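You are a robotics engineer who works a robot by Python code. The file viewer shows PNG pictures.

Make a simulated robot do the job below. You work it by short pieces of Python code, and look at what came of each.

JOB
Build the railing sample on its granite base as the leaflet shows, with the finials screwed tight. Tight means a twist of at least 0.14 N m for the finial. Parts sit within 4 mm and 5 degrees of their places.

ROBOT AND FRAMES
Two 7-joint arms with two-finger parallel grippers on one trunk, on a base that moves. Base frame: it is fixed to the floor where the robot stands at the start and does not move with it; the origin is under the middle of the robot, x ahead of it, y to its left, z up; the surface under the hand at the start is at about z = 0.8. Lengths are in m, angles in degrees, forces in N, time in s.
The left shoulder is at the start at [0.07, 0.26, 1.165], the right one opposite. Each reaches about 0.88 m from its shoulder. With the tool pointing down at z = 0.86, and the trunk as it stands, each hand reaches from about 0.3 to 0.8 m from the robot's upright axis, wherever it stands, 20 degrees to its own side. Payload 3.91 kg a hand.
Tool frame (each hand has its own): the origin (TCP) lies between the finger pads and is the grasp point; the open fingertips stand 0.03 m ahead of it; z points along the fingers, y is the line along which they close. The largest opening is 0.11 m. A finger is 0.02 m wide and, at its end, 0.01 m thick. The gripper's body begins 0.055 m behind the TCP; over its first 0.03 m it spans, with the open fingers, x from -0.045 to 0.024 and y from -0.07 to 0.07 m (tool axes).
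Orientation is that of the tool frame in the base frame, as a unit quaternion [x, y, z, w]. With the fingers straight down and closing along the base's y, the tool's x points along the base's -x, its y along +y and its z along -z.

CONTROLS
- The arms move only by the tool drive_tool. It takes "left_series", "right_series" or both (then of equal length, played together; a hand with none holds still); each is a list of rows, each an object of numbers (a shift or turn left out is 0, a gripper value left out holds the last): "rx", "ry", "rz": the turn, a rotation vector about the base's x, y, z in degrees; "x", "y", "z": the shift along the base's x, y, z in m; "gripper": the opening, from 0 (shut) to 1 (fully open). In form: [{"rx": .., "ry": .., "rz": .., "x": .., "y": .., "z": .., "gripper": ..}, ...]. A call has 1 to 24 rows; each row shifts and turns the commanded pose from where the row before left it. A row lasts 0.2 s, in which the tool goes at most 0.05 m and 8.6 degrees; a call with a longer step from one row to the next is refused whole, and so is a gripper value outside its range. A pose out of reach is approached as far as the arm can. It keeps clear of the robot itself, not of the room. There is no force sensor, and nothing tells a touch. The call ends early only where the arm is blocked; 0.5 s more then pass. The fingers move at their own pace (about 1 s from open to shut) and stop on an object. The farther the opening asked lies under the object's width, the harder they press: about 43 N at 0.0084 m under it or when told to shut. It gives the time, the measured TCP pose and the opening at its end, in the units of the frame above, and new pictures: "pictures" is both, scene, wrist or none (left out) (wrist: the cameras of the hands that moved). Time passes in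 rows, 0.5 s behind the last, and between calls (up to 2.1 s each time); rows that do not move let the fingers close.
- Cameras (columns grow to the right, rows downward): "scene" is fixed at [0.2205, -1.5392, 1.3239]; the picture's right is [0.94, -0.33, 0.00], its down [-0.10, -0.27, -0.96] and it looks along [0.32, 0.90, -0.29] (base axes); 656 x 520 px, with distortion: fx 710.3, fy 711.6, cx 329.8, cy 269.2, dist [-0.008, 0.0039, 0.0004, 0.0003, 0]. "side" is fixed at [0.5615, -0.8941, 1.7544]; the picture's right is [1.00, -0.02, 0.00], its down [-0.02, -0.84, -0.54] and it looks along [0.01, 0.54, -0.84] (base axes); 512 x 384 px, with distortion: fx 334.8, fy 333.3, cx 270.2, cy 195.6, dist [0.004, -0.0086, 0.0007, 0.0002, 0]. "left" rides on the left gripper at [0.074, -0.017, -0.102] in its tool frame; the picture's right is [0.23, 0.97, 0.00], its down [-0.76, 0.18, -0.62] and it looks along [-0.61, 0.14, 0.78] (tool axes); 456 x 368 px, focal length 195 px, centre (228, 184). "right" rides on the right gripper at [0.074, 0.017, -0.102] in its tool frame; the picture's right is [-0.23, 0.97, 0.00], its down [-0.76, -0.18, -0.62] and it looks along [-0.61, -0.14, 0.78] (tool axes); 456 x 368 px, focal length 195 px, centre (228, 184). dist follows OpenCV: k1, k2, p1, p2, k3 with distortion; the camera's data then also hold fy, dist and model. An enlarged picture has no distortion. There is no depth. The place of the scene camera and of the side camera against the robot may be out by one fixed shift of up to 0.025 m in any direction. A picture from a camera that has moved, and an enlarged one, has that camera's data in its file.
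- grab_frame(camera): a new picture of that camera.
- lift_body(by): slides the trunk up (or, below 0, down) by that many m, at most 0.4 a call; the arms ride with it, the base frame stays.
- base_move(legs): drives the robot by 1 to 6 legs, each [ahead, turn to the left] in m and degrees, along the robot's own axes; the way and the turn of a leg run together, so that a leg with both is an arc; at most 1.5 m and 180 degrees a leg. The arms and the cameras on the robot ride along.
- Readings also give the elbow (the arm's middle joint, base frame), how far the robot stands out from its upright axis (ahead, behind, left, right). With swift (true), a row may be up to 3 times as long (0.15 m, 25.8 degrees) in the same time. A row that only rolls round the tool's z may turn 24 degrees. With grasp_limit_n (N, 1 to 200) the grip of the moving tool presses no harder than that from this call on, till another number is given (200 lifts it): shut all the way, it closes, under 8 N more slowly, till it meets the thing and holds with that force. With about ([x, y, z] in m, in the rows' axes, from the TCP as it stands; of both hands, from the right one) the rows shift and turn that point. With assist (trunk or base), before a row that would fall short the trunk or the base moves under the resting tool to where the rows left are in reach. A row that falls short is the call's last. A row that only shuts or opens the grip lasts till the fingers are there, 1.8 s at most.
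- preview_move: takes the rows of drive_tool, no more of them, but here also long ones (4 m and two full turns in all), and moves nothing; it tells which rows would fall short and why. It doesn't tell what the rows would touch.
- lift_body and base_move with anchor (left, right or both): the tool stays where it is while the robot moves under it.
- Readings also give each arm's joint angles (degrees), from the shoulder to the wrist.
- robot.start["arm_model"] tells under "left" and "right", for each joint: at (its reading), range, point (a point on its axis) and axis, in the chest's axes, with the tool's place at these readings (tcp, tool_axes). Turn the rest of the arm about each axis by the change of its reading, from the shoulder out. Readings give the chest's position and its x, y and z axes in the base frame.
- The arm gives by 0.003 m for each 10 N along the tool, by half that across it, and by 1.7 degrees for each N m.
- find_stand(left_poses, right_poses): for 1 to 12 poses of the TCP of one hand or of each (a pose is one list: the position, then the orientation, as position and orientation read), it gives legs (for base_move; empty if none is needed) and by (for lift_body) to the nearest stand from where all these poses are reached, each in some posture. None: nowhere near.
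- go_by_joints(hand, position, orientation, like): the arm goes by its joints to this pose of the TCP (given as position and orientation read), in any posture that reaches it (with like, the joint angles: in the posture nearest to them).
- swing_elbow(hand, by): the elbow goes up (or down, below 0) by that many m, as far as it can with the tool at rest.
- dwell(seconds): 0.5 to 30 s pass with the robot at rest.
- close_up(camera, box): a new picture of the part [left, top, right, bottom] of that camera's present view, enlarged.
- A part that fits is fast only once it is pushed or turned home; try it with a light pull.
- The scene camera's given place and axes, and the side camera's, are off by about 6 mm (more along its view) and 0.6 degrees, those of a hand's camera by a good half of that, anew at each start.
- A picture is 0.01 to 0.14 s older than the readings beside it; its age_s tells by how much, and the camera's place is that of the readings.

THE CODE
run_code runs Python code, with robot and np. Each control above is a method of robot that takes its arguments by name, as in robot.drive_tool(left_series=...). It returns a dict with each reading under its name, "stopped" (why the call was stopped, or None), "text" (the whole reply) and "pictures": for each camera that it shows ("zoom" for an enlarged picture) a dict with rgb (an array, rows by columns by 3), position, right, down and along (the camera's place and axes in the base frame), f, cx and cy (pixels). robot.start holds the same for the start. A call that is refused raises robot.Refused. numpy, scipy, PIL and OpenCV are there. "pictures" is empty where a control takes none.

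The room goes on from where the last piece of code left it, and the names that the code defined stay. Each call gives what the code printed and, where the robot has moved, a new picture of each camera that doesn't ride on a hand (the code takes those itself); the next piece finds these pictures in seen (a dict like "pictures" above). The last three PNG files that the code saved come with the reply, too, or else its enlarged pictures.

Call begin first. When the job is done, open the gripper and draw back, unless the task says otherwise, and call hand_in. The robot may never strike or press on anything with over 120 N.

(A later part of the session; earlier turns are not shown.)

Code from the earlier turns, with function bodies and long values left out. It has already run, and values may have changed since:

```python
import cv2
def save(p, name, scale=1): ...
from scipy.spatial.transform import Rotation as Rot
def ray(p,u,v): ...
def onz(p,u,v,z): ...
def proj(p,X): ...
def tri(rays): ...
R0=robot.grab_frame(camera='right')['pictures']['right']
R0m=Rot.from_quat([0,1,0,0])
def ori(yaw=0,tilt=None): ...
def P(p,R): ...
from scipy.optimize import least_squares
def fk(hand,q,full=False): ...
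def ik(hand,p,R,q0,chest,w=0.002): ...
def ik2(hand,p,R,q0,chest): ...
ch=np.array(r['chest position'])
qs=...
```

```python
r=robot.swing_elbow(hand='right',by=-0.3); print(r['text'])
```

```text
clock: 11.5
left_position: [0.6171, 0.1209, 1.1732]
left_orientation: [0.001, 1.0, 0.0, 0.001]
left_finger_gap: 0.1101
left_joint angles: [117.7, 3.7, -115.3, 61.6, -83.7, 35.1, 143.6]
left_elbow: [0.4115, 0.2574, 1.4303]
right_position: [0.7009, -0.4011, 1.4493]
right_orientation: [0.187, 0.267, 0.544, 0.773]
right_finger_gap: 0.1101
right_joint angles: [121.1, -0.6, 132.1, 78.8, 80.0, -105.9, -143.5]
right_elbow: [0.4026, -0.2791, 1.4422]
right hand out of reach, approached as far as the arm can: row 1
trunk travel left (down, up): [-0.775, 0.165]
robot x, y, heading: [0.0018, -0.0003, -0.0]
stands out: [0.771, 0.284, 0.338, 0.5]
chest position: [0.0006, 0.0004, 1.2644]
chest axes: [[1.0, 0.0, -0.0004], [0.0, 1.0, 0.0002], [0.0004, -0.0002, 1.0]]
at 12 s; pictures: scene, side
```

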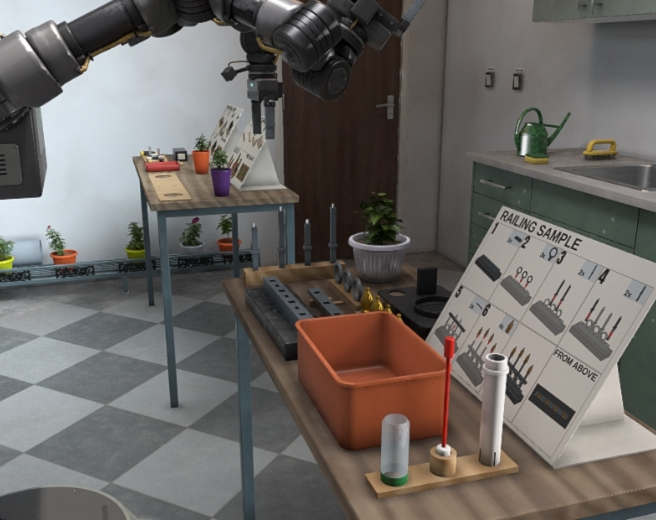

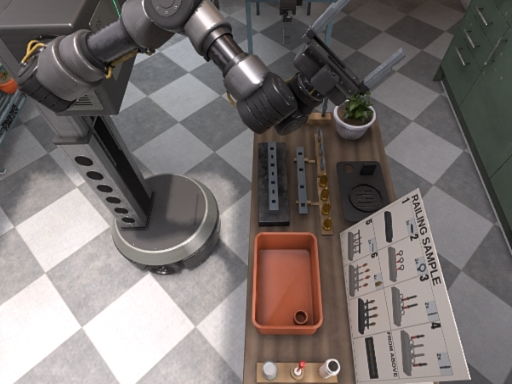

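```python
qs=[r['right_joint angles'],[115,20,125,55,30,-40,-100],[100,40,110,25,0,0,-60],[95,45,40,22,0,0,-20],[95,50,-40,22,0,0,20],[100,55,-110,25,0,0,50],[120,55,-120,65,-40,15,55],[135,50,-128,105,-70,25,55]]
for a,b in zip(qs[:-1],qs[1:]):
    for s in np.linspace(0,1,3):
        q=np.array(a)*(1-s)+np.array(b)*s
        p,B,pts=fk('right',q,True)
        print(q.round(0),(p+ch).round(2),B[:,2].round(2),(pts[3]+ch).round(2))
```

```text
[ 121.   -1.  132.   79.   80. -106. -144.] [ 0.7  -0.4   1.45] [0.62 0.   0.79] [ 0.41 -0.28  1.44]
[ 118.   10.  129.   67.   55.  -73. -122.] [ 0.77 -0.49  1.38] [0.89 0.16 0.42] [ 0.4  -0.35  1.42]
[ 115.   20.  125.   55.   30.  -40. -100.] [ 0.76 -0.68  1.3 ] [ 0.97 -0.24 -0.  ] [ 0.39 -0.41  1.4 ]
[ 115.   20.  125.   55.   30.  -40. -100.] [ 0.76 -0.68  1.3 ] [ 0.97 -0.24 -0.  ] [ 0.39 -0.41  1.4 ]
[108.  30. 118.  40.  15. -20. -80.] [ 0.69 -0.84  1.27] [ 0.78 -0.61 -0.13] [ 0.37 -0.47  1.35]
[100.  40. 110.  25.   0.   0. -60.] [ 0.59 -0.96  1.28] [ 0.46 -0.89 -0.07] [ 0.34 -0.53  1.3 ]
[100.  40. 110.  25.   0.   0. -60.] [ 0.59 -0.96  1.28] [ 0.46 -0.89 -0.07] [ 0.34 -0.53  1.3 ]
[ 98.  42.  75.  24.   0.   0. -40.] [ 0.55 -0.98  1.38] [ 0.4  -0.9   0.16] [ 0.33 -0.54  1.31]
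[ 95.  45.  40.  22.   0.   0. -20.] [ 0.57 -0.95  1.45] [ 0.46 -0.83  0.33] [ 0.32 -0.54  1.31]
[ 95.  45.  40.  22.   0.   0. -20.] [ 0.57 -0.95  1.45] [ 0.46 -0.83  0.33] [ 0.32 -0.54  1.31]
[95. 48.  0. 22.  0.  0.  0.] [ 0.63 -0.89  1.5 ] [ 0.59 -0.68  0.43] [ 0.32 -0.54  1.32]
[ 95.  50. -40.  22.   0.   0.  20.] [ 0.7  -0.83  1.47] [ 0.75 -0.56  0.35] [ 0.33 -0.54  1.31]
[ 95.  50. -40.  22.   0.   0.  20.] [ 0.7  -0.83  1.47] [ 0.75 -0.56  0.35] [ 0.33 -0.54  1.31]
[ 98.  52. -75.  24.   0.   0.  35.] [ 0.73 -0.81  1.4 ] [ 0.84 -0.49  0.22] [ 0.32 -0.54  1.31]
[ 100.   55. -110.   25.    0.    0.   50.] [ 0.72 -0.84  1.31] [ 0.86 -0.51  0.  ] [ 0.31 -0.55  1.3 ]
[ 100.   55. -110.   25.    0.    0.   50.] [ 0.72 -0.84  1.31] [ 0.86 -0.51  0.  ] [ 0.31 -0.55  1.3 ]
[ 110.   55. -115.   45.  -20.    8.   52.] [ 0.77 -0.68  1.27] [ 0.93 -0.16 -0.33] [ 0.3  -0.55  1.33]
[ 120.   55. -120.   65.  -40.   15.   55.] [ 0.73 -0.54  1.23] [ 0.76  0.15 -0.63] [ 0.29 -0.55  1.37]
[ 120.   55. -120.   65.  -40.   15.   55.] [ 0.73 -0.54  1.23] [ 0.76  0.15 -0.63] [ 0.29 -0.55  1.37]
[ 128.   52. -124.   85.  -55.   20.   55.] [ 0.64 -0.42  1.19] [ 0.46  0.26 -0.85] [ 0.28 -0.54  1.4 ]
[ 135.   50. -128.  105.  -70.   25.   55.] [ 0.52 -0.38  1.17] [ 0.13  0.13 -0.98] [ 0.27 -0.53  1.44]
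at 12 s; pictures: none, as the robot has not moved
```

```python
def gj(hand,q):
    global ch,r
    p,B=fk(hand,q)
    r=robot.go_by_joints(hand=hand,position=list(p+ch),orientation=list(Rot.from_matrix(B).as_quat()),like=list(map(float,q)))
    ch=np.array(r['chest position'])
    print(r['stopped'],r[hand+'_position'],r[hand+'_joint angles'],ch)
    return np.abs(np.array(r[hand+'_joint angles'])-q).max()
for q in qs[1:]:
    if gj('right',q)>35: print('deviates'); break
```

```text
None [0.7628, -0.6798, 1.3011] [115.4, 20.5, 126.4, 54.9, 30.1, -39.6, -101.5] [0.0005 0.0005 1.2643]
None [0.5933, -0.9573, 1.2814] [100.2, 39.8, 108.8, 25.4, 0.7, -0.3, -59.0] [ 0.0013 -0.0001  1.2621]
None [0.573, -0.9501, 1.451] [94.3, 44.8, 40.2, 22.5, 0.1, 0.1, -19.7] [ 0.0017 -0.0007  1.265 ]
None [0.6978, -0.8361, 1.4665] [96.5, 49.0, -39.7, 19.5, -0.4, 1.0, 18.7] [ 0.0002 -0.0003  1.2621]
None [0.7197, -0.837, 1.3032] [99.5, 55.4, -106.5, 25.5, -0.7, -0.2, 47.1] [-0.0004 -0.0008  1.26  ]
None [0.7246, -0.5421, 1.2236] [120.2, 55.3, -119.6, 65.4, -40.3, 14.5, 55.0] [ 0.0006 -0.001   1.2589]
None [0.5167, -0.3793, 1.1601] [133.8, 50.6, -125.8, 104.8, -71.5, 24.3, 54.7] [0.0003 0.0005 1.2602]
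at 27 s; pictures: scene, side
```

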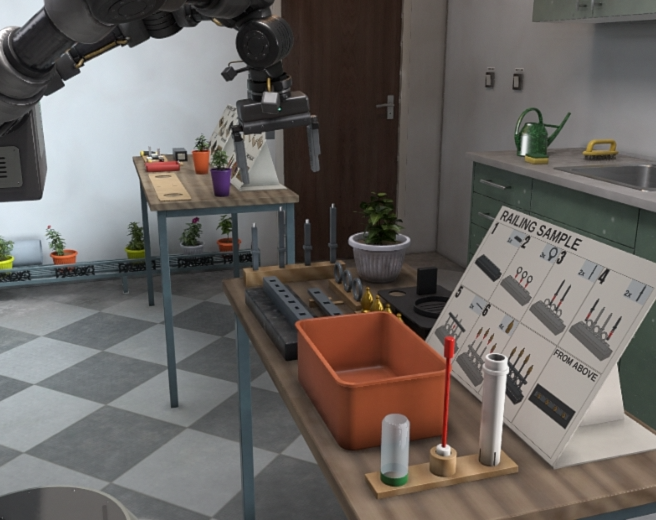

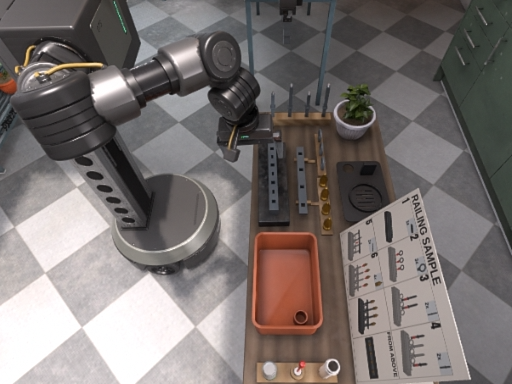

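```python
S={'r':r}
def pose(hand='right',rr=None):
    rr=rr or S['r']; return np.array(rr[hand+'_position']),Rot.from_quat(rr[hand+'_orientation'])
def rows_for(dp,dr,step=0.03,astep=7,n=None):
    dp=np.array(dp,float);dr=np.array(dr,float)
    n=n or max(1,int(np.ceil(max(np.linalg.norm(dp)/step,np.linalg.norm(dr)/astep))))
    return [dict(x=float(dp[0]/n),y=float(dp[1]/n),z=float(dp[2]/n),rx=float(dr[0]/n),ry=float(dr[1]/n),rz=float(dr[2]/n)) for _ in range(n)]
def drive(hand,rows,**kw):
    for i in range(0,len(rows),24):
        rr=robot.drive_tool(**{hand+'_series':rows[i:i+24]},**kw); S['r']=rr
        extra=[l for l in rr['text'].split('\n') if 'reach' in l or 'block' in l or 'short' in l]
        if rr['stopped'] or extra:
            print('!!',rr['stopped'],extra); return False
    return True
def rel(dp=(0,0,0),dr=(0,0,0),hand='right',step=0.03,astep=7,**kw):
    return drive(hand,rows_for(dp,dr,step,astep),**kw)
def goto(p=None,R=None,hand='right',step=0.03,astep=7,**kw):
    p0,R0=pose(hand)
    dp=np.zeros(3) if p is None else np.array(p)-p0
    dr=np.zeros(3) if R is None else (R*R0.inv()).as_rotvec(degrees=True)
    return rel(dp,dr,hand,step,astep,**kw)
def show(hand='right'):
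    p,R=pose(hand); rr=S['r']
    e=(R*R0m.inv()).as_euler('zyx',degrees=True)
    print(hand,p,'yaw,ry,rx',e.round(2),'gap',rr[hand+'_finger_gap'],'q',rr[hand+'_joint angles'],'chest z',rr['chest position'][2],'t',rr['clock'])
goto([0.47,-0.33,1.15],ori(90)); show()
goto([0.47,0.28,1.17],ori(0),hand='left'); show('left')
r=robot.base_move(legs=[[0,29],[0.2,0],[0,-29]]); S['r']=r; print(r['text'])
```

```text
right [ 0.4687 -0.331   1.1506] yaw,ry,rx [90.16 -0.16  0.16] gap 0.1101 q [133.6, 43.0, -124.6, 115.0, -74.5, 26.4, 66.0] chest z 1.2603 t 28.3
left [0.4694 0.2799 1.1694] yaw,ry,rx [-0.11 -0.23 -0.11] gap 0.1101 q [134.1, 36.6, -121.5, 115.4, -72.5, 29.6, 163.6] chest z 1.2603 t 30.5
clock: 35.4
left_position: [0.6446, 0.3782, 1.1703]
left_orientation: [0.0, 1.0, 0.0, 0.002]
left_finger_gap: 0.1101
left_joint angles: [134.0, 36.6, -121.3, 115.2, -72.8, 29.7, 163.5]
left_elbow: [0.4876, 0.5652, 1.4724]
right_position: [0.6456, -0.2331, 1.1503]
right_orientation: [0.709, -0.705, -0.001, 0.002]
right_finger_gap: 0.1101
right_joint angles: [133.4, 42.6, -124.5, 114.7, -74.9, 26.6, 65.9]
right_elbow: [0.4754, -0.4018, 1.4495]
trunk travel left (down, up): [-0.77, 0.17]
robot x, y, heading: [0.1761, 0.0982, 0.3]
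stands out: [0.539, 0.284, 0.542, 0.578]
chest position: [0.1756, 0.0979, 1.26]
chest axes: [[1.0, 0.0021, 0.0], [-0.0021, 1.0, 0.0007], [0.0, -0.0007, 1.0]]
at 35 s; pictures: scene, side
```

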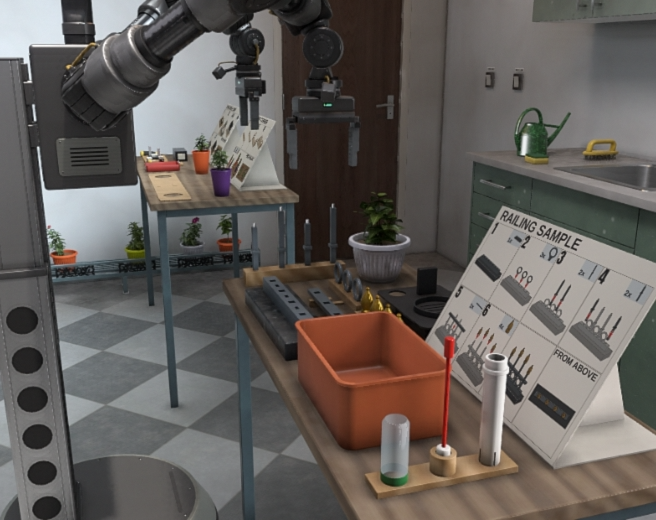

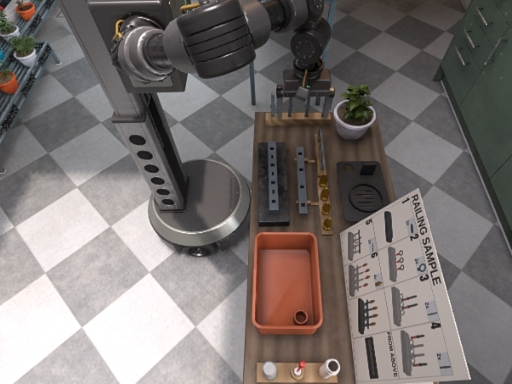

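```python
goto([0.59,-0.24,0.99],ori(90)); show()
def cam(c='right'):
    return robot.grab_frame(camera=c)['pictures'][c]
def zoom(c,box):
    return robot.close_up(camera=c,box=[float(b) for b in box])['pictures']['zoom']
p=cam(); save(p,'a.png',2)
z=zoom('right',[130,0,330,160]); save(z,'b.png',2); print({k:v for k,v in z.items() if k!='rgb'},z['rgb'].shape)
print({k:v for k,v in p.items() if k!='rgb'})
```

```text
right [ 0.5887 -0.2396  0.989 ] yaw,ry,rx [90.32  0.16 -0.16] gap 0.1101 q [113.7, 49.4, -126.6, 127.9, -66.8, 1.3, 73.7] chest z 1.2596 t 37.0
{'position': array([ 0.5732, -0.3128,  1.0919]), 'right': array([-0.9745,  0.2244,  0.0014]), 'down': array([0.1766, 0.7628, 0.6221]), 'along': array([ 0.1386,  0.6065, -0.783 ]), 'f': 445.1, 'cx': 223.4, 'cy': 419.5, 'age_s': 0.086} (368, 456, 3)
{'position': array([ 0.5732, -0.3128,  1.0919]), 'right': array([-0.9745,  0.2244,  0.0014]), 'down': array([0.1766, 0.7628, 0.6221]), 'along': array([ 0.1386,  0.6065, -0.783 ]), 'f': 195.2, 'cx': 228.0, 'cy': 184.0, 'age_s': 0.086}
at 37 s; pictures: scene, side, a.png, b.png
```

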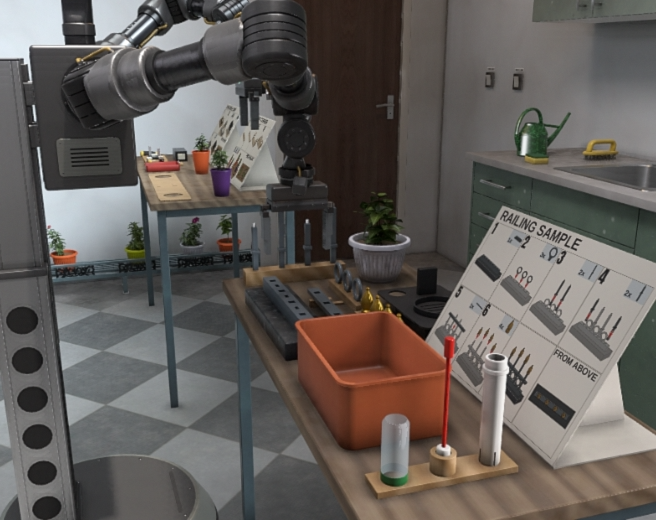

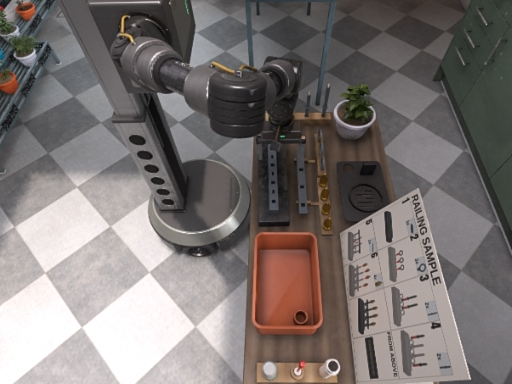

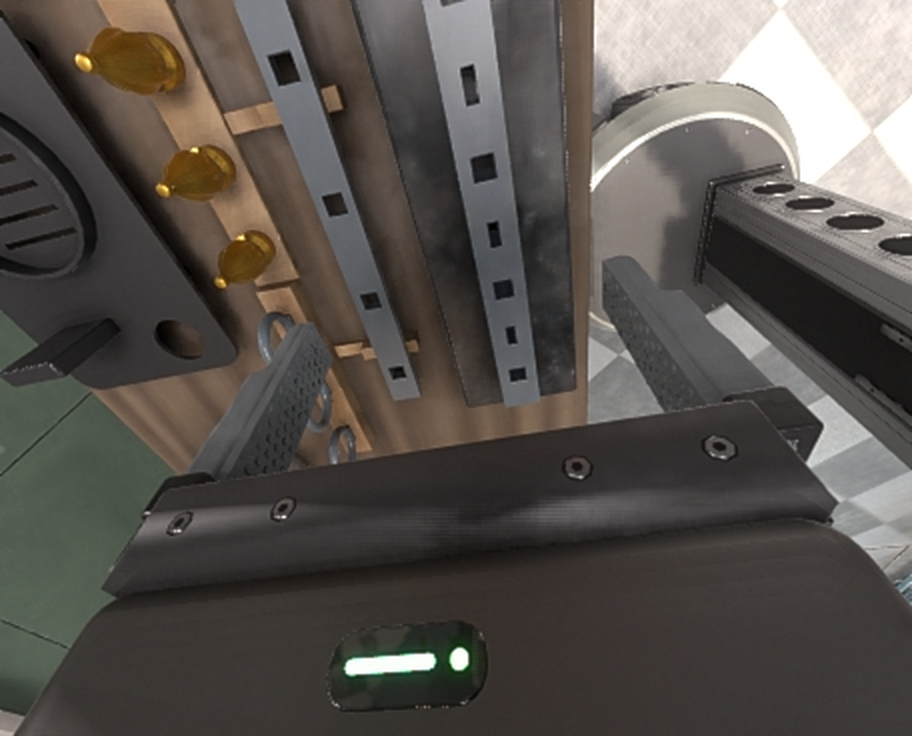

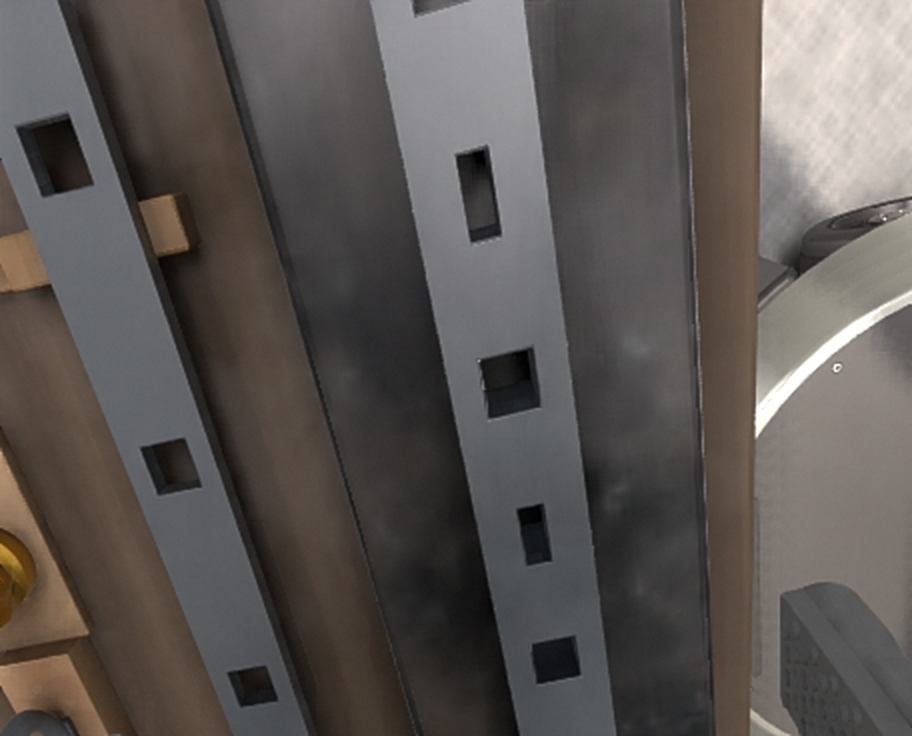

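```python
for a,b in [((725,253),(503,289)),((820,234),(517,374)),((767,312),(398,372))]:
    print(tri([ray(R0,a[0]/2,a[1]/2),ray(p,b[0]/2,b[1]/2)]))
print(onz(p,484/2,167/2,0.865),onz(p,503/2,289/2,0.865),onz(p,517/2,374/2,0.865))
for k in range(3):
    a=cam(); print(a['position'],a['along'])
rr=robot.dwell(seconds=0.5); print(rr['right_position'],rr['right_orientation']); a=cam(); print(a['position'],a['along'])
rr=robot.dwell(seconds=0.5); print(rr['right_position'],rr['right_orientation']); a=cam(); print(a['position'],a['along'])
```

```text
(array([ 0.5697, -0.194 ,  0.8638]), [0.0012934629307651765, 0.0012934629307651518])
(array([ 0.57  , -0.1217,  0.8643]), [0.0008863474446221434, 0.0008863474446220696])
(array([ 0.671 , -0.1147,  0.8247]), [0.001365268335599861, 0.001365268335599832])
[ 0.5686 -0.2655  0.865 ] [ 0.5696 -0.1932  0.865 ] [ 0.57   -0.1211  0.865 ]
[ 0.5732 -0.3128  1.0919] [ 0.1386  0.6065 -0.783 ]
[ 0.5732 -0.3128  1.0919] [ 0.1386  0.6065 -0.783 ]
[ 0.5732 -0.3128  1.0919] [ 0.1386  0.6065 -0.783 ]
[0.5888, -0.2396, 0.9893] [0.709, -0.705, 0.0, 0.002]
[ 0.5733 -0.3128  1.0921] [ 0.138   0.6069 -0.7828]
[0.5888, -0.2395, 0.9893] [0.709, -0.705, 0.0, 0.002]
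[ 0.5733 -0.3128  1.0922] [ 0.138   0.6068 -0.7828]
at 38 s; pictures: scene, side
```

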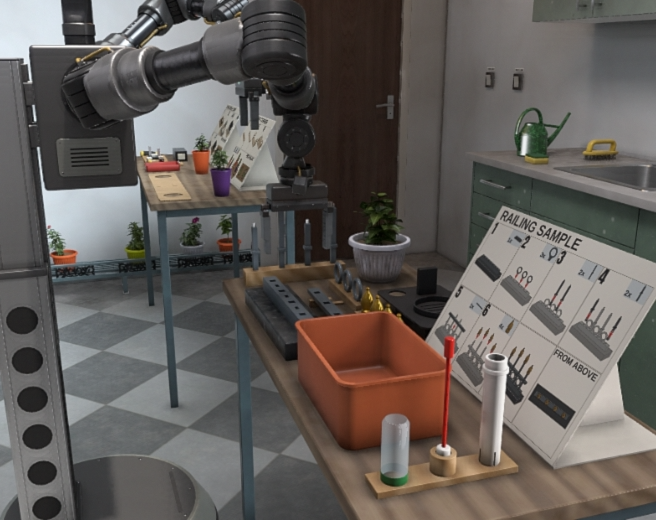

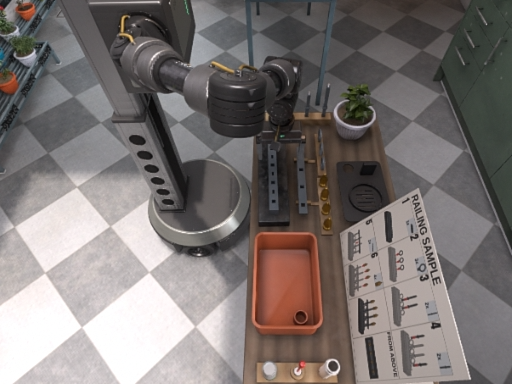

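```python
H0=np.array([[0.5700-0.0003*k,-0.1215-0.036*k,0.8645] for k in range(7)])
def zoom_at(c,p,X,w=114):
    u,v=proj(p,X); W,Hh=p['rgb'].shape[1],p['rgb'].shape[0]; h=w*Hh/W
    l=np.clip(u-w/2,0,W-w); t=np.clip(v-h/2,0,Hh-h)
    return zoom(c,[l,t,l+w,t+h])
def visible(p,X,hand='right'):
    u,v=proj(p,X)
    lim=(245-(u-90)*0.16) if hand=='right' else (195+(u-90)*0.16)
    return 12<u<444 and 12<v<lim-10
views=[]
def collect(hand='right'):
    S['r']=robot.dwell(seconds=0.6)
    p=cam(hand); d={'full':p,'z':{},'pose':pose(hand),'hand':hand}
    for k in range(7):
        if visible(p,H0[k],hand): d['z'][k]=zoom_at(hand,p,H0[k])
    views.append(d); return d
collect()
plan=[([0.57,-0.24,0.93],90,None),([0.57,-0.17,0.93],90,None),([0.57,-0.30,0.93],90,None),([0.58,-0.26,0.95],45,None),([0.58,-0.23,0.95],10,None),
([0.58,-0.23,0.95],90,None),([0.57,-0.23,0.95],135,None),([0.57,-0.23,0.94],180,None),([0.57,-0.21,0.95],225,None),([0.57,-0.21,0.95],262,None)]
def goyaw(p,yaw,hand='right',**kw):
    # turn by way of explicit yaw so that the wrist never wraps
    p0,R=pose(hand); y0=(R*R0m.inv()).as_euler('zyx',degrees=True)[0]
    if hand=='right' and y0<-40: y0+=360
    while abs(yaw-y0)>150:
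        y0+=np.sign(yaw-y0)*120
        if not goto(None,ori(y0),hand,astep=8): return False
    return goto(p,ori(yaw),hand,**kw)
for pp,yw,tl in plan:
    if not goyaw(pp,yw): break
    d=collect(); show(); print(list(d['z']))
def sheet(ims,cols,name,sc=1.0):
    ims=[i['rgb'] if isinstance(i,dict) else i for i in ims]
    h=max(i.shape[0] for i in ims); w=max(i.shape[1] for i in ims)
    rows=(len(ims)+cols-1)//cols; o=np.zeros((rows*h,cols*w,3),np.uint8)
    for k,i in enumerate(ims): o[(k//cols)*h:(k//cols)*h+i.shape[0],(k%cols)*w:(k%cols)*w+i.shape[1]]=i
    save(o,name,sc)
sheet([v['full'] for v in views],4,'a.png',0.8)
```

```text
right [ 0.5694 -0.2395  0.9301] yaw,ry,rx [89.68 -0.32 -0.  ] gap 0.1101 q [103.5, 50.7, -125.8, 128.1, -64.4, -8.8, 73.2] chest z 1.258 t 40.2
[1, 2, 3, 4, 5]
right [ 0.5718 -0.1699  0.9295] yaw,ry,rx [89.84 -0.08  0.24] gap 0.1101 q [99.5, 39.1, -122.4, 128.6, -64.2, -10.0, 85.5] chest z 1.2645 t 42.7
[0, 1, 2, 3]
right [ 0.5694 -0.3006  0.9296] yaw,ry,rx [90.08  0.24 -0.24] gap 0.1101 q [101.7, 60.6, -123.7, 123.2, -67.3, -7.6, 59.3] chest z 1.2648 t 44.9
[3, 4, 5, 6]
right [ 0.5803 -0.2584  0.9519] yaw,ry,rx [45.28  0.17 -0.19] gap 0.1101 q [102.1, 54.7, -119.9, 125.4, -69.8, -5.5, 112.8] chest z 1.2649 t 47.2
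[0, 1, 2, 3, 4, 5, 6]
right [ 0.5799 -0.2314  0.95  ] yaw,ry,rx [ 9.64 -0.35 -0.09] gap 0.1101 q [100.6, 50.6, -118.4, 127.3, -69.9, -6.9, 154.4] chest z 1.2656 t 49.4
[0, 1, 2, 3, 4, 5, 6]
right [ 0.5805 -0.2291  0.9494] yaw,ry,rx [90.16  0.08  0.24] gap 0.1101 q [100.2, 50.3, -118.9, 126.7, -68.9, -7.0, 73.4] chest z 1.2695 t 52.8
[0, 1, 2, 3, 4, 5]
right [ 0.569  -0.2305  0.951 ] yaw,ry,rx [134.82  -0.11  -0.04] gap 0.1101 q [99.8, 50.8, -119.0, 128.9, -69.3, -8.3, 30.3] chest z 1.2726 t 55.1
[0, 1, 2, 3, 4, 5]
right [ 0.5702 -0.2302  0.938 ] yaw,ry,rx [-180.      0.     -0.11] gap 0.1101 q [98.9, 50.1, -120.4, 127.8, -67.9, -9.5, -15.6] chest z 1.2721 t 57.5
[0, 1, 2, 3, 4, 5, 6]
right [ 0.569  -0.209   0.9517] yaw,ry,rx [-135.08    0.04    0.11] gap 0.1101 q [100.3, 47.1, -119.7, 129.6, -68.2, -8.2, -55.8] chest z 1.2725 t 59.8
[0, 1, 2, 3, 4, 5, 6]
right [ 0.5722 -0.2111  0.9478] yaw,ry,rx [-97.87   0.24   0.1 ] gap 0.1101 q [100.7, 47.1, -120.3, 129.3, -67.9, -8.0, -93.4] chest z 1.2698 t 62.0
[0, 1, 2, 3, 4, 5]
at 62 s; pictures: scene, side, a.png
```

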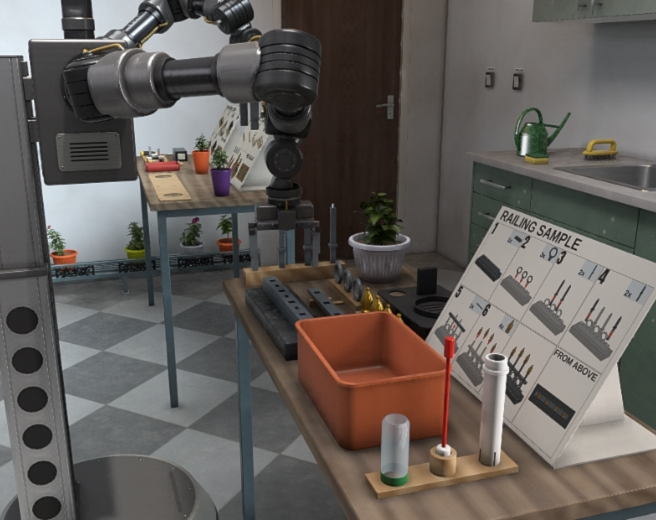

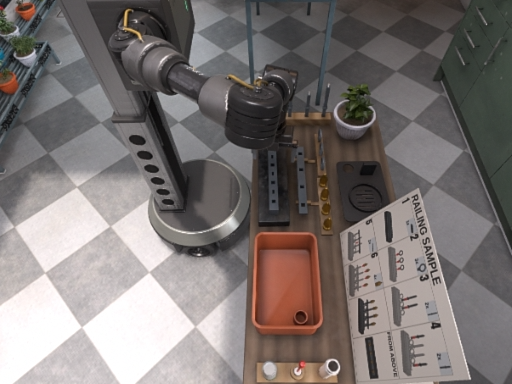

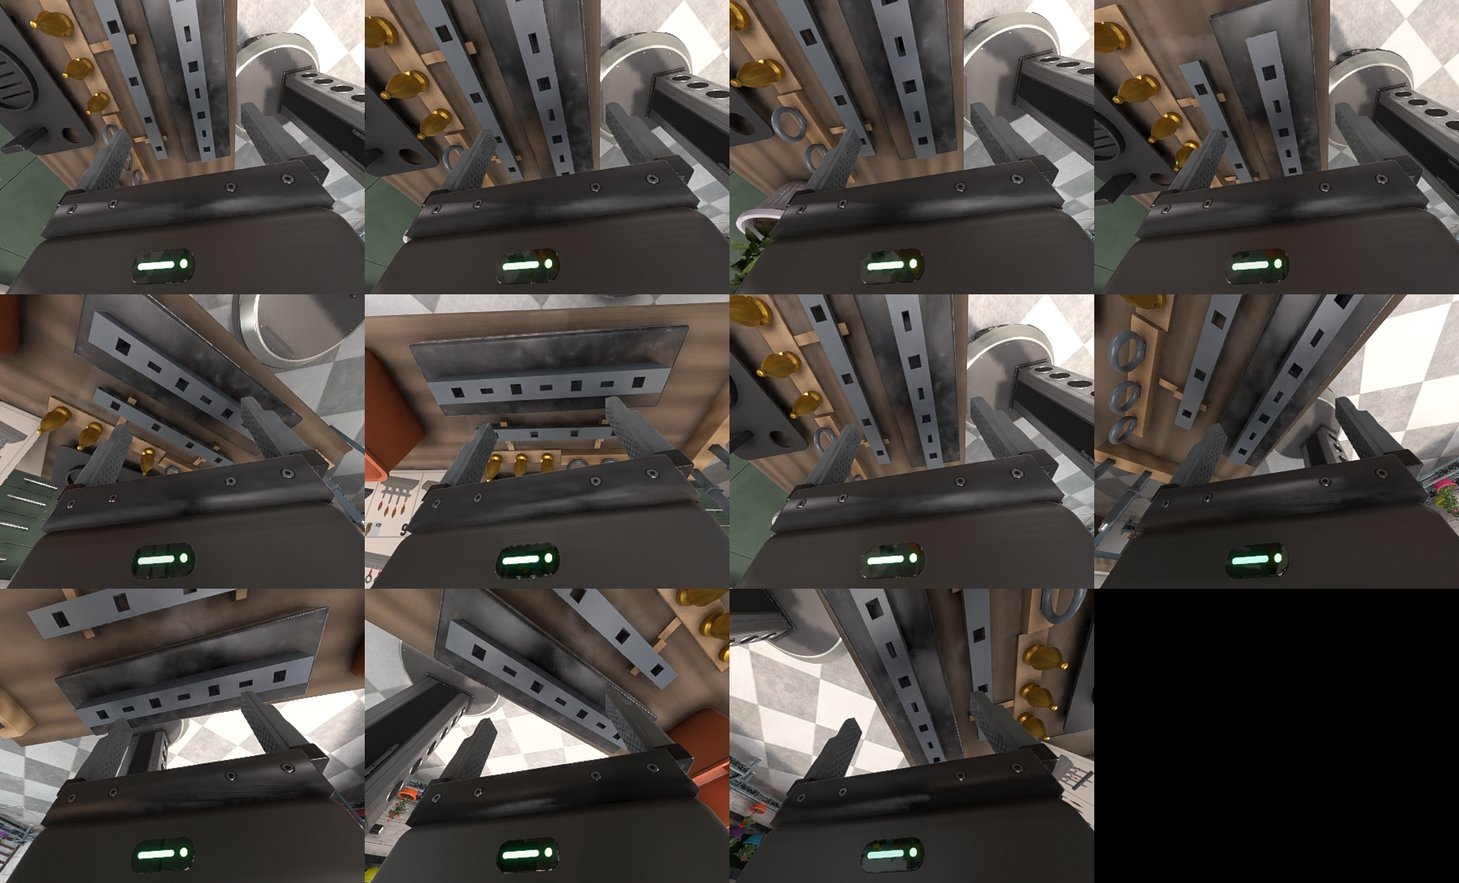

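```python
goyaw([0.58,-0.23,0.96],90)
for pp,tl in [([0.58,-0.22,0.95],[25,0,0]),([0.58,-0.26,0.96],[-22,0,0]),([0.57,-0.24,0.96],[0,-25,0]),([0.59,-0.24,0.96],[0,18,0])]:
    if not goto(pp,ori(90,tl)): break
    d=collect(); show(); print(list(d['z']))
goto([0.58,-0.23,0.97],ori(90))
def rectify(p,C,ax=(1,0,0),ay=(0,1,0),w=0.03,h=0.03,res=0.0001):
    nx,ny=int(round(w/res)),int(round(h/res))
    a=(np.arange(nx)-(nx-1)/2)*res; b=(np.arange(ny)-(ny-1)/2)*res
    G=np.array(C)+a[None,:,None]*np.array(ax)+b[:,None,None]*np.array(ay)
    uv=proj(p,G.reshape(-1,3)).reshape(ny,nx,2).astype(np.float32)-0.5
    return cv2.remap(p['rgb'],uv[...,0],uv[...,1],cv2.INTER_LINEAR)
ims=[]
for v in views:
    for k in range(7):
        ims.append(rectify(v['z'][k],H0[k],res=0.0003) if k in v['z'] else np.zeros((100,100,3),np.uint8))
sheet(ims,14,'a.png',1)
```

```text
right [ 0.5793 -0.219   0.9502] yaw,ry,rx [90.16  0.03 24.81] gap 0.1101 q [94.9, 65.8, -114.4, 121.9, -51.9, 6.1, 53.9] chest z 1.2676 t 69.4
[0, 1, 2, 3, 4]
right [ 0.5806 -0.2611  0.96  ] yaw,ry,rx [ 89.91  -0.06 -22.08] gap 0.1101 q [106.4, 33.7, -131.7, 127.7, -78.2, -8.3, 89.9] chest z 1.2666 t 71.9
[3, 4, 5, 6]
right [ 0.5687 -0.2416  0.9591] yaw,ry,rx [ 90.26 -24.99   0.06] gap 0.1101 q [101.6, 56.2, -127.5, 143.4, -62.4, -42.4, 78.7] chest z 1.2714 t 74.1
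[0, 1, 2, 3, 4, 5]
right [ 0.5901 -0.2381  0.9602] yaw,ry,rx [89.79 17.82 -0.21] gap 0.1101 q [103.9, 43.3, -124.7, 111.3, -70.9, 16.7, 64.1] chest z 1.2698 t 76.6
[0, 1, 2, 3, 4, 5]
at 78 s; pictures: scene, side, a.png
```

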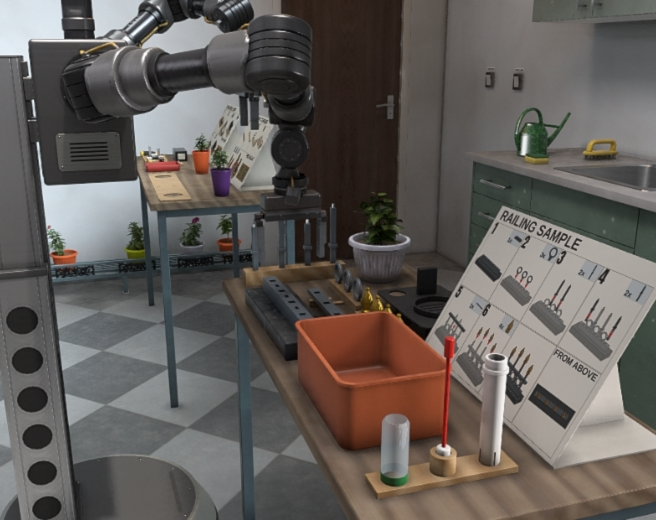

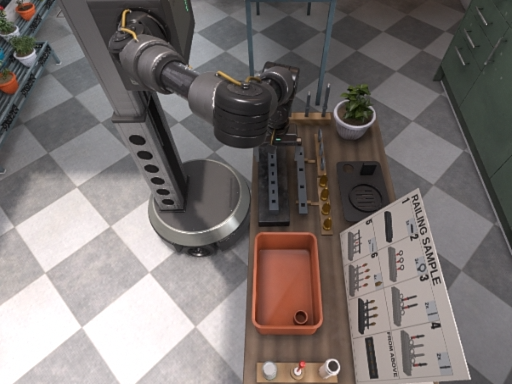

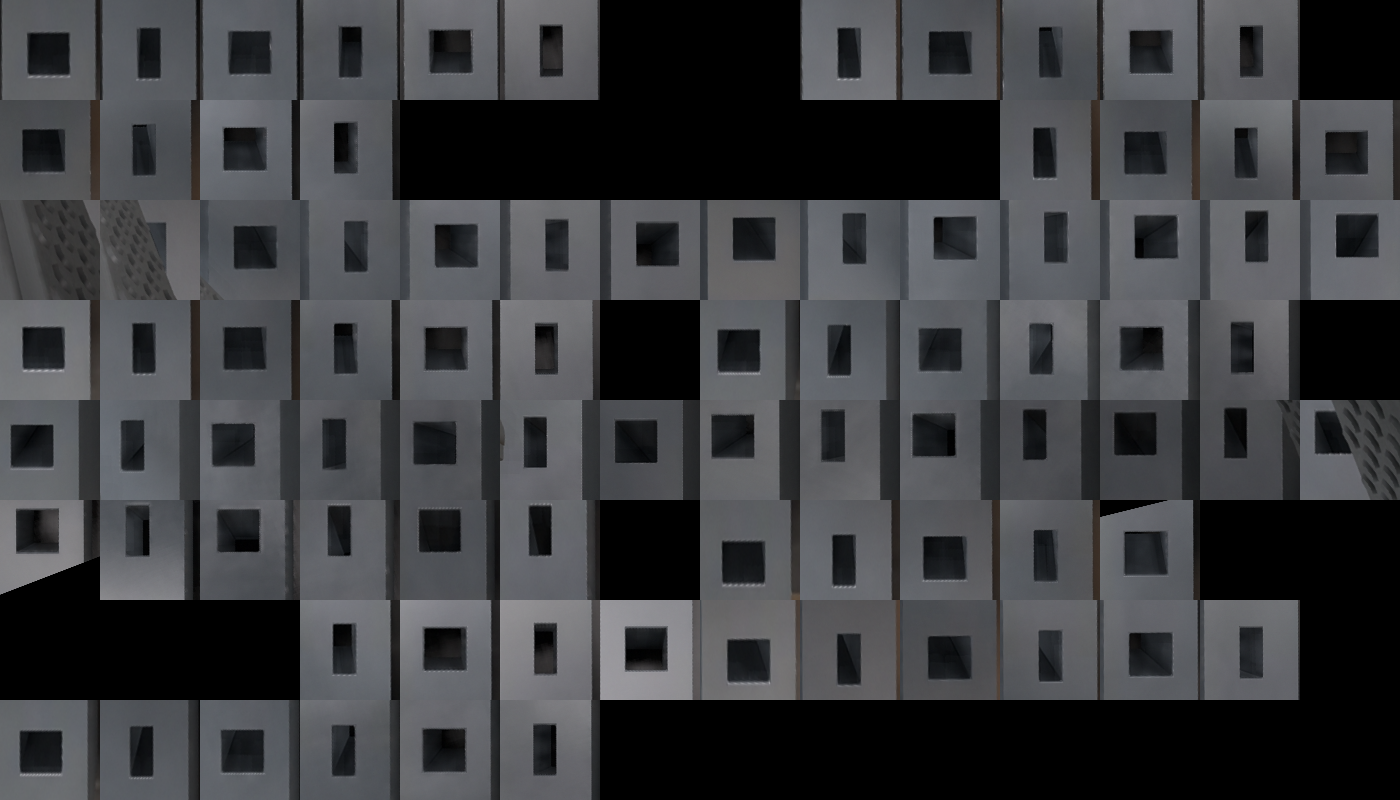

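```python
from scipy.ndimage import gaussian_filter, uniform_filter1d
def findrect(im,wx,wy,res=0.0001,tol=8):
    g=gaussian_filter(im.astype(float).mean(2),1.2)
    gx=np.gradient(g,axis=1); gy=np.gradient(g,axis=0)
    nx,ny=int(wx/res),int(wy/res)
    cx_=uniform_filter1d(np.clip(gx,-3,3),int(ny*.8),axis=0); cy_=uniform_filter1d(np.clip(gy,-3,3),int(nx*.8),axis=1)
    from scipy.ndimage import maximum_filter1d as mf
    sc=np.roll(mf(-cx_,5,axis=1),nx//2,1)+np.roll(mf(cx_,5,axis=1),-(nx//2),1)+np.roll(mf(-cy_,5,axis=0),ny//2,0)+np.roll(mf(cy_,5,axis=0),-(ny//2),0)
    sc[:ny//2+2]=0;sc[-ny//2-2:]=0;sc[:,:nx//2+2]=0;sc[:,-nx//2-2:]=0
    j,i=np.unravel_index(sc.argmax(),sc.shape)
    def peak(prof,c):
        a=max(1,c-tol); b=min(len(prof)-1,c+tol+1); k=a+prof[a:b].argmax()
        den=prof[k-1]-2*prof[k]+prof[k+1]
        return k+(0.5*(prof[k-1]-prof[k+1])/den if den<0 else 0),prof[k]
    px=gx[j-int(ny*.35):j+int(ny*.35)].mean(0); py=gy[:,i-int(nx*.35):i+int(nx*.35)].mean(1)
    (l,s1),(r_,s2),(t,s3),(b,s4)=peak(-px,i-nx//2),peak(px,i+nx//2),peak(-py,j-ny//2),peak(py,j+ny//2)
    Hh,W=g.shape
    return np.array([((l+r_)/2-(W-1)/2)*res,((t+b)/2-(Hh-1)/2)*res]),np.array([(r_-l)*res,(b-t)*res]),min(s1,s2,s3,s4)
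obs=[]
for vi,v in enumerate(views):
    for k,z in v['z'].items():
        if (vi,k) in [(4,0),(4,1),(9,6)]: continue
        c,s,q=findrect(rectify(z,H0[k],w=0.034,h=0.034),*((0.0128,0.0128) if k%2==0 else (0.0068,0.015)))
        X=H0[k]+np.r_[c,0]
        obs.append((vi,k,proj(v['full'],X),s,q))
print(np.median([o[3] for o in obs if o[1]%2==0],0),np.median([o[3] for o in obs if o[1]%2==1],0),min(o[4] for o in obs))
def corr(p,m):
    q=dict(p); B=np.array([p['right'],p['down'],p['along']]).T
    U,_,Vt=np.linalg.svd(B); B=U@Vt
    q['position']=p['position']+B@m[:3]
    B2=B@Rot.from_rotvec(m[3:6]).as_matrix()
    q['right'],q['down'],q['along']=B2.T
    if len(m)>6: q['f']=p['f']*(1+m[6])
    return q
def model(x):
    c=x[7:10]; a=x[10]; s=x[11]
    return np.array([c+(k-3)*s*np.array([np.sin(a),-np.cos(a),0]) for k in range(7)])
def res(x,fixf=True):
    Hm=model(x); cams=[corr(v['full'],x[:7]) for v in views]
    return np.r_[np.concatenate([proj(cams[vi],Hm[k])-uv for vi,k,uv,s,q in obs]),x[6]*(1e4 if fixf else 0)]
x0=np.r_[np.zeros(7),H0[3],0,0.036]
for fixf in (False,True):
    s=least_squares(res,x0,loss='soft_l1',f_scale=0.3,x_scale=0.001,args=(fixf,))
    print(s.x[:3]*1000,np.degrees(s.x[3:6]),s.x[6],s.x[7:10],np.degrees(s.x[10]),s.x[11],np.sqrt((s.fun**2).mean()))
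e=s.fun[:-1].reshape(-1,2)
for vi in range(len(views)):
    ee=np.array([e[i] for i,o in enumerate(obs) if o[0]==vi]); print(vi,ee.mean(0).round(2),ee.std(0).round(2))
```

```text
[0.0127 0.0128] [0.0069 0.0152] 4.397729961245715
[-1.0204 -1.0268 -1.7415] [ 0.1225  0.4663 -0.3239] -0.0009400348885428969 [ 0.5675 -0.2324  0.8674] 0.3048564576109187 0.03575302148251748 0.5092821268659147
[-1.025  -1.0196 -1.8843] [ 0.1273  0.4687 -0.3269] -5.1869281796454155e-08 [ 0.5675 -0.2324  0.8674] 0.3079873710129548 0.035753134344070334 0.5098396934979836
0 [ 0.51 -0.36] [0.12 0.12]
1 [ 0.78 -0.53] [0.09 0.38]
2 [-0.03  0.05] [0.11 0.02]
3 [-1.49  0.2 ] [0.23 0.26]
4 [ 0.27 -0.28] [0.08 0.02]
5 [ 0.41 -0.18] [0.11 0.07]
6 [-0.39  0.87] [0.08 0.1 ]
7 [0.14 0.53] [0.11 0.25]
8 [0.11 0.07] [0.15 0.04]
9 [0.01 0.14] [0.17 0.08]
10 [0.12 0.15] [0.05 0.25]
11 [-0.24  0.  ] [0.08 0.1 ]
12 [-1.41  0.04] [0.13 0.14]
13 [-0.31 -0.7 ] [0.03 0.12]
14 [-0.64  0.13] [0.06 0.1 ]
at 78 s; pictures: none, as the robot has not moved
```

```python
MC={'right':s.x[:6].copy(),'left':np.zeros(6)}
HB=model(s.x); BASEYAW=np.degrees(s.x[10]); print(HB)
_cam=cam; _zoom=zoom
def cam(c='right'):
    p=_cam(c); return corr(p,MC[c]) if c in MC else p
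def zoom(c,box):
    p=_zoom(c,box); return corr(p,MC[c]) if c in MC else p
def settle(t=0.5): S['r']=robot.dwell(seconds=t)
goto([0.70,-0.11,1.0],ori(90)); settle(); show()
A1=cam(); A1z=zoom('right',[80,40,300,218]); save(A1,'a.png',2); save(A1z,'b.png',2)
goyaw([0.70,-0.10,1.0],15); settle(); show()
A2=cam(); save(A2,'c.png',2)
```

```text
[[ 0.5669 -0.1252  0.8674]
 [ 0.5671 -0.1609  0.8674]
 [ 0.5673 -0.1967  0.8674]
 [ 0.5675 -0.2324  0.8674]
 [ 0.5677 -0.2682  0.8674]
 [ 0.5679 -0.3039  0.8674]
 [ 0.5681 -0.3397  0.8674]]
right [ 0.7004 -0.1093  0.9991] yaw,ry,rx [90.16  0.16  0.16] gap 0.1101 q [105.1, 25.9, -117.4, 102.3, -67.0, 9.2, 75.0] chest z 1.2716 t 79.9
right [ 0.7011 -0.1015  0.9998] yaw,ry,rx [15.4   0.37  0.18] gap 0.1101 q [103.4, 25.5, -113.5, 101.4, -70.4, 8.9, 149.7] chest z 1.2699 t 83.0
at 83 s; pictures: scene, side, a.png, b.png, c.png
```

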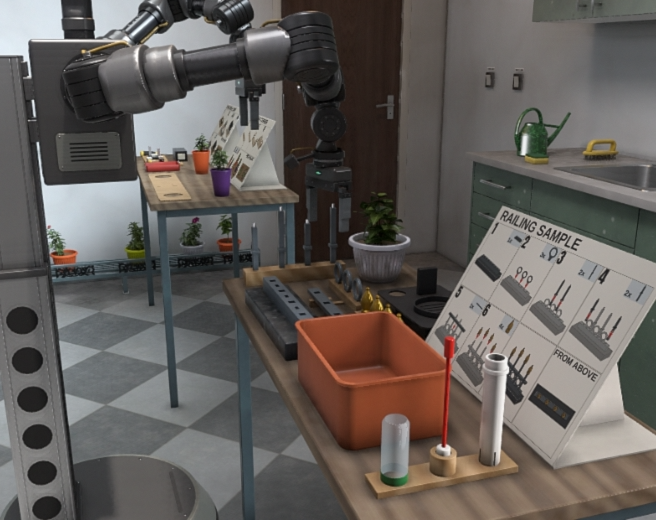

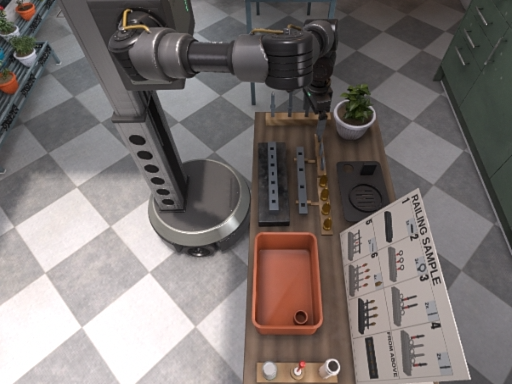

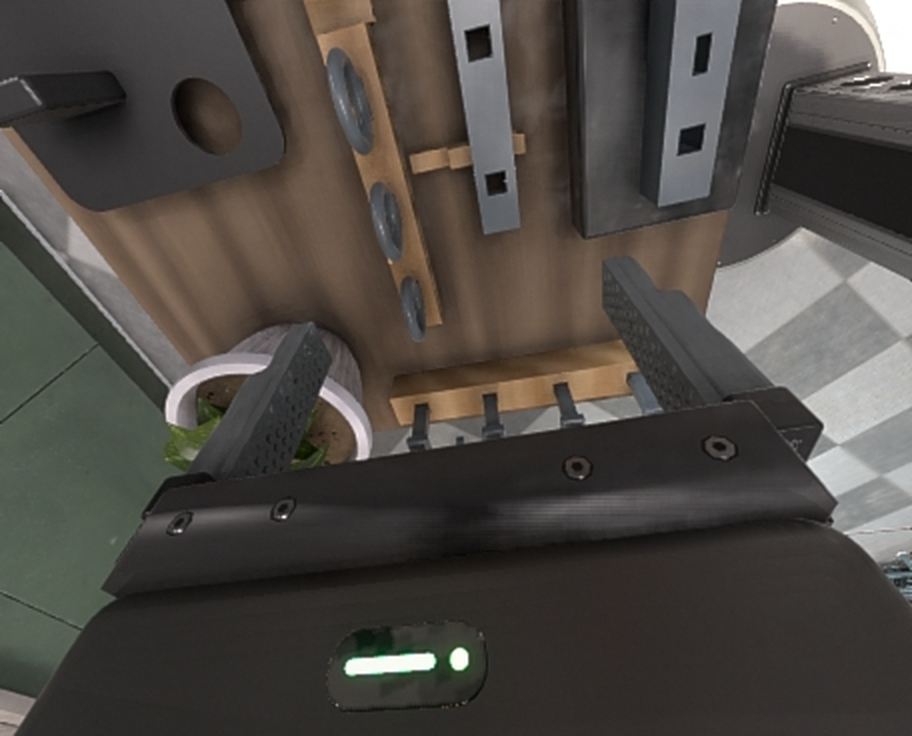

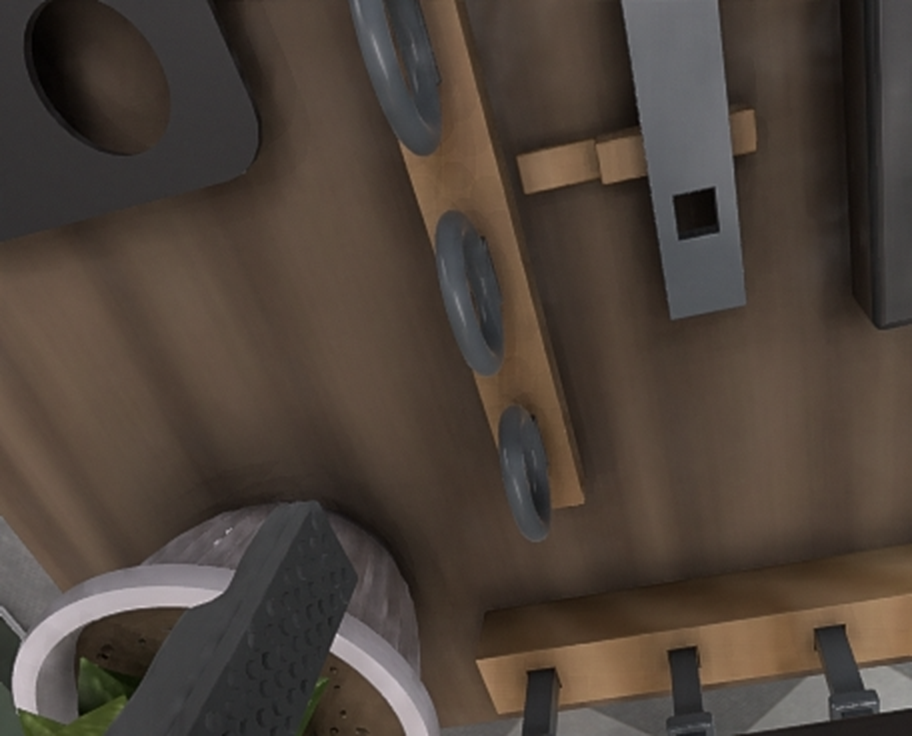

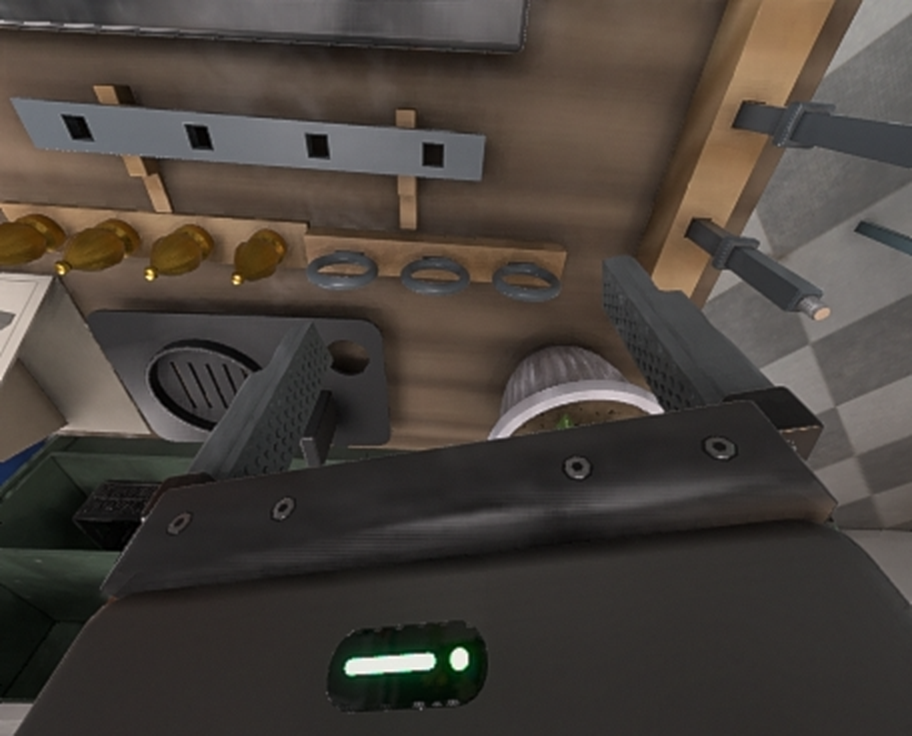

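```python
A2z=zoom('right',[140,85,290,206])
goto([0.685,-0.105,0.915],ori(12,[0,-20,0])); settle(); show()
A3=cam(); save(A3,'a.png',2)
RG=np.array([[0.747,-0.036,0.845],[0.745,-0.103,0.845],[0.743,-0.17,0.845]])
A3z=[zoom_at('right',A3,g,w=100) for g in RG]
sheet(A3z+[A2z],2,'b.png',1.4)
```

```text
right [ 0.6837 -0.1046  0.9155] yaw,ry,rx [ 11.43 -19.91   0.02] gap 0.1101 q [92.7, 28.4, -117.1, 115.2, -63.4, -28.3, 162.3] chest z 1.2699 t 84.6
at 85 s; pictures: scene, side, a.png, b.png
```

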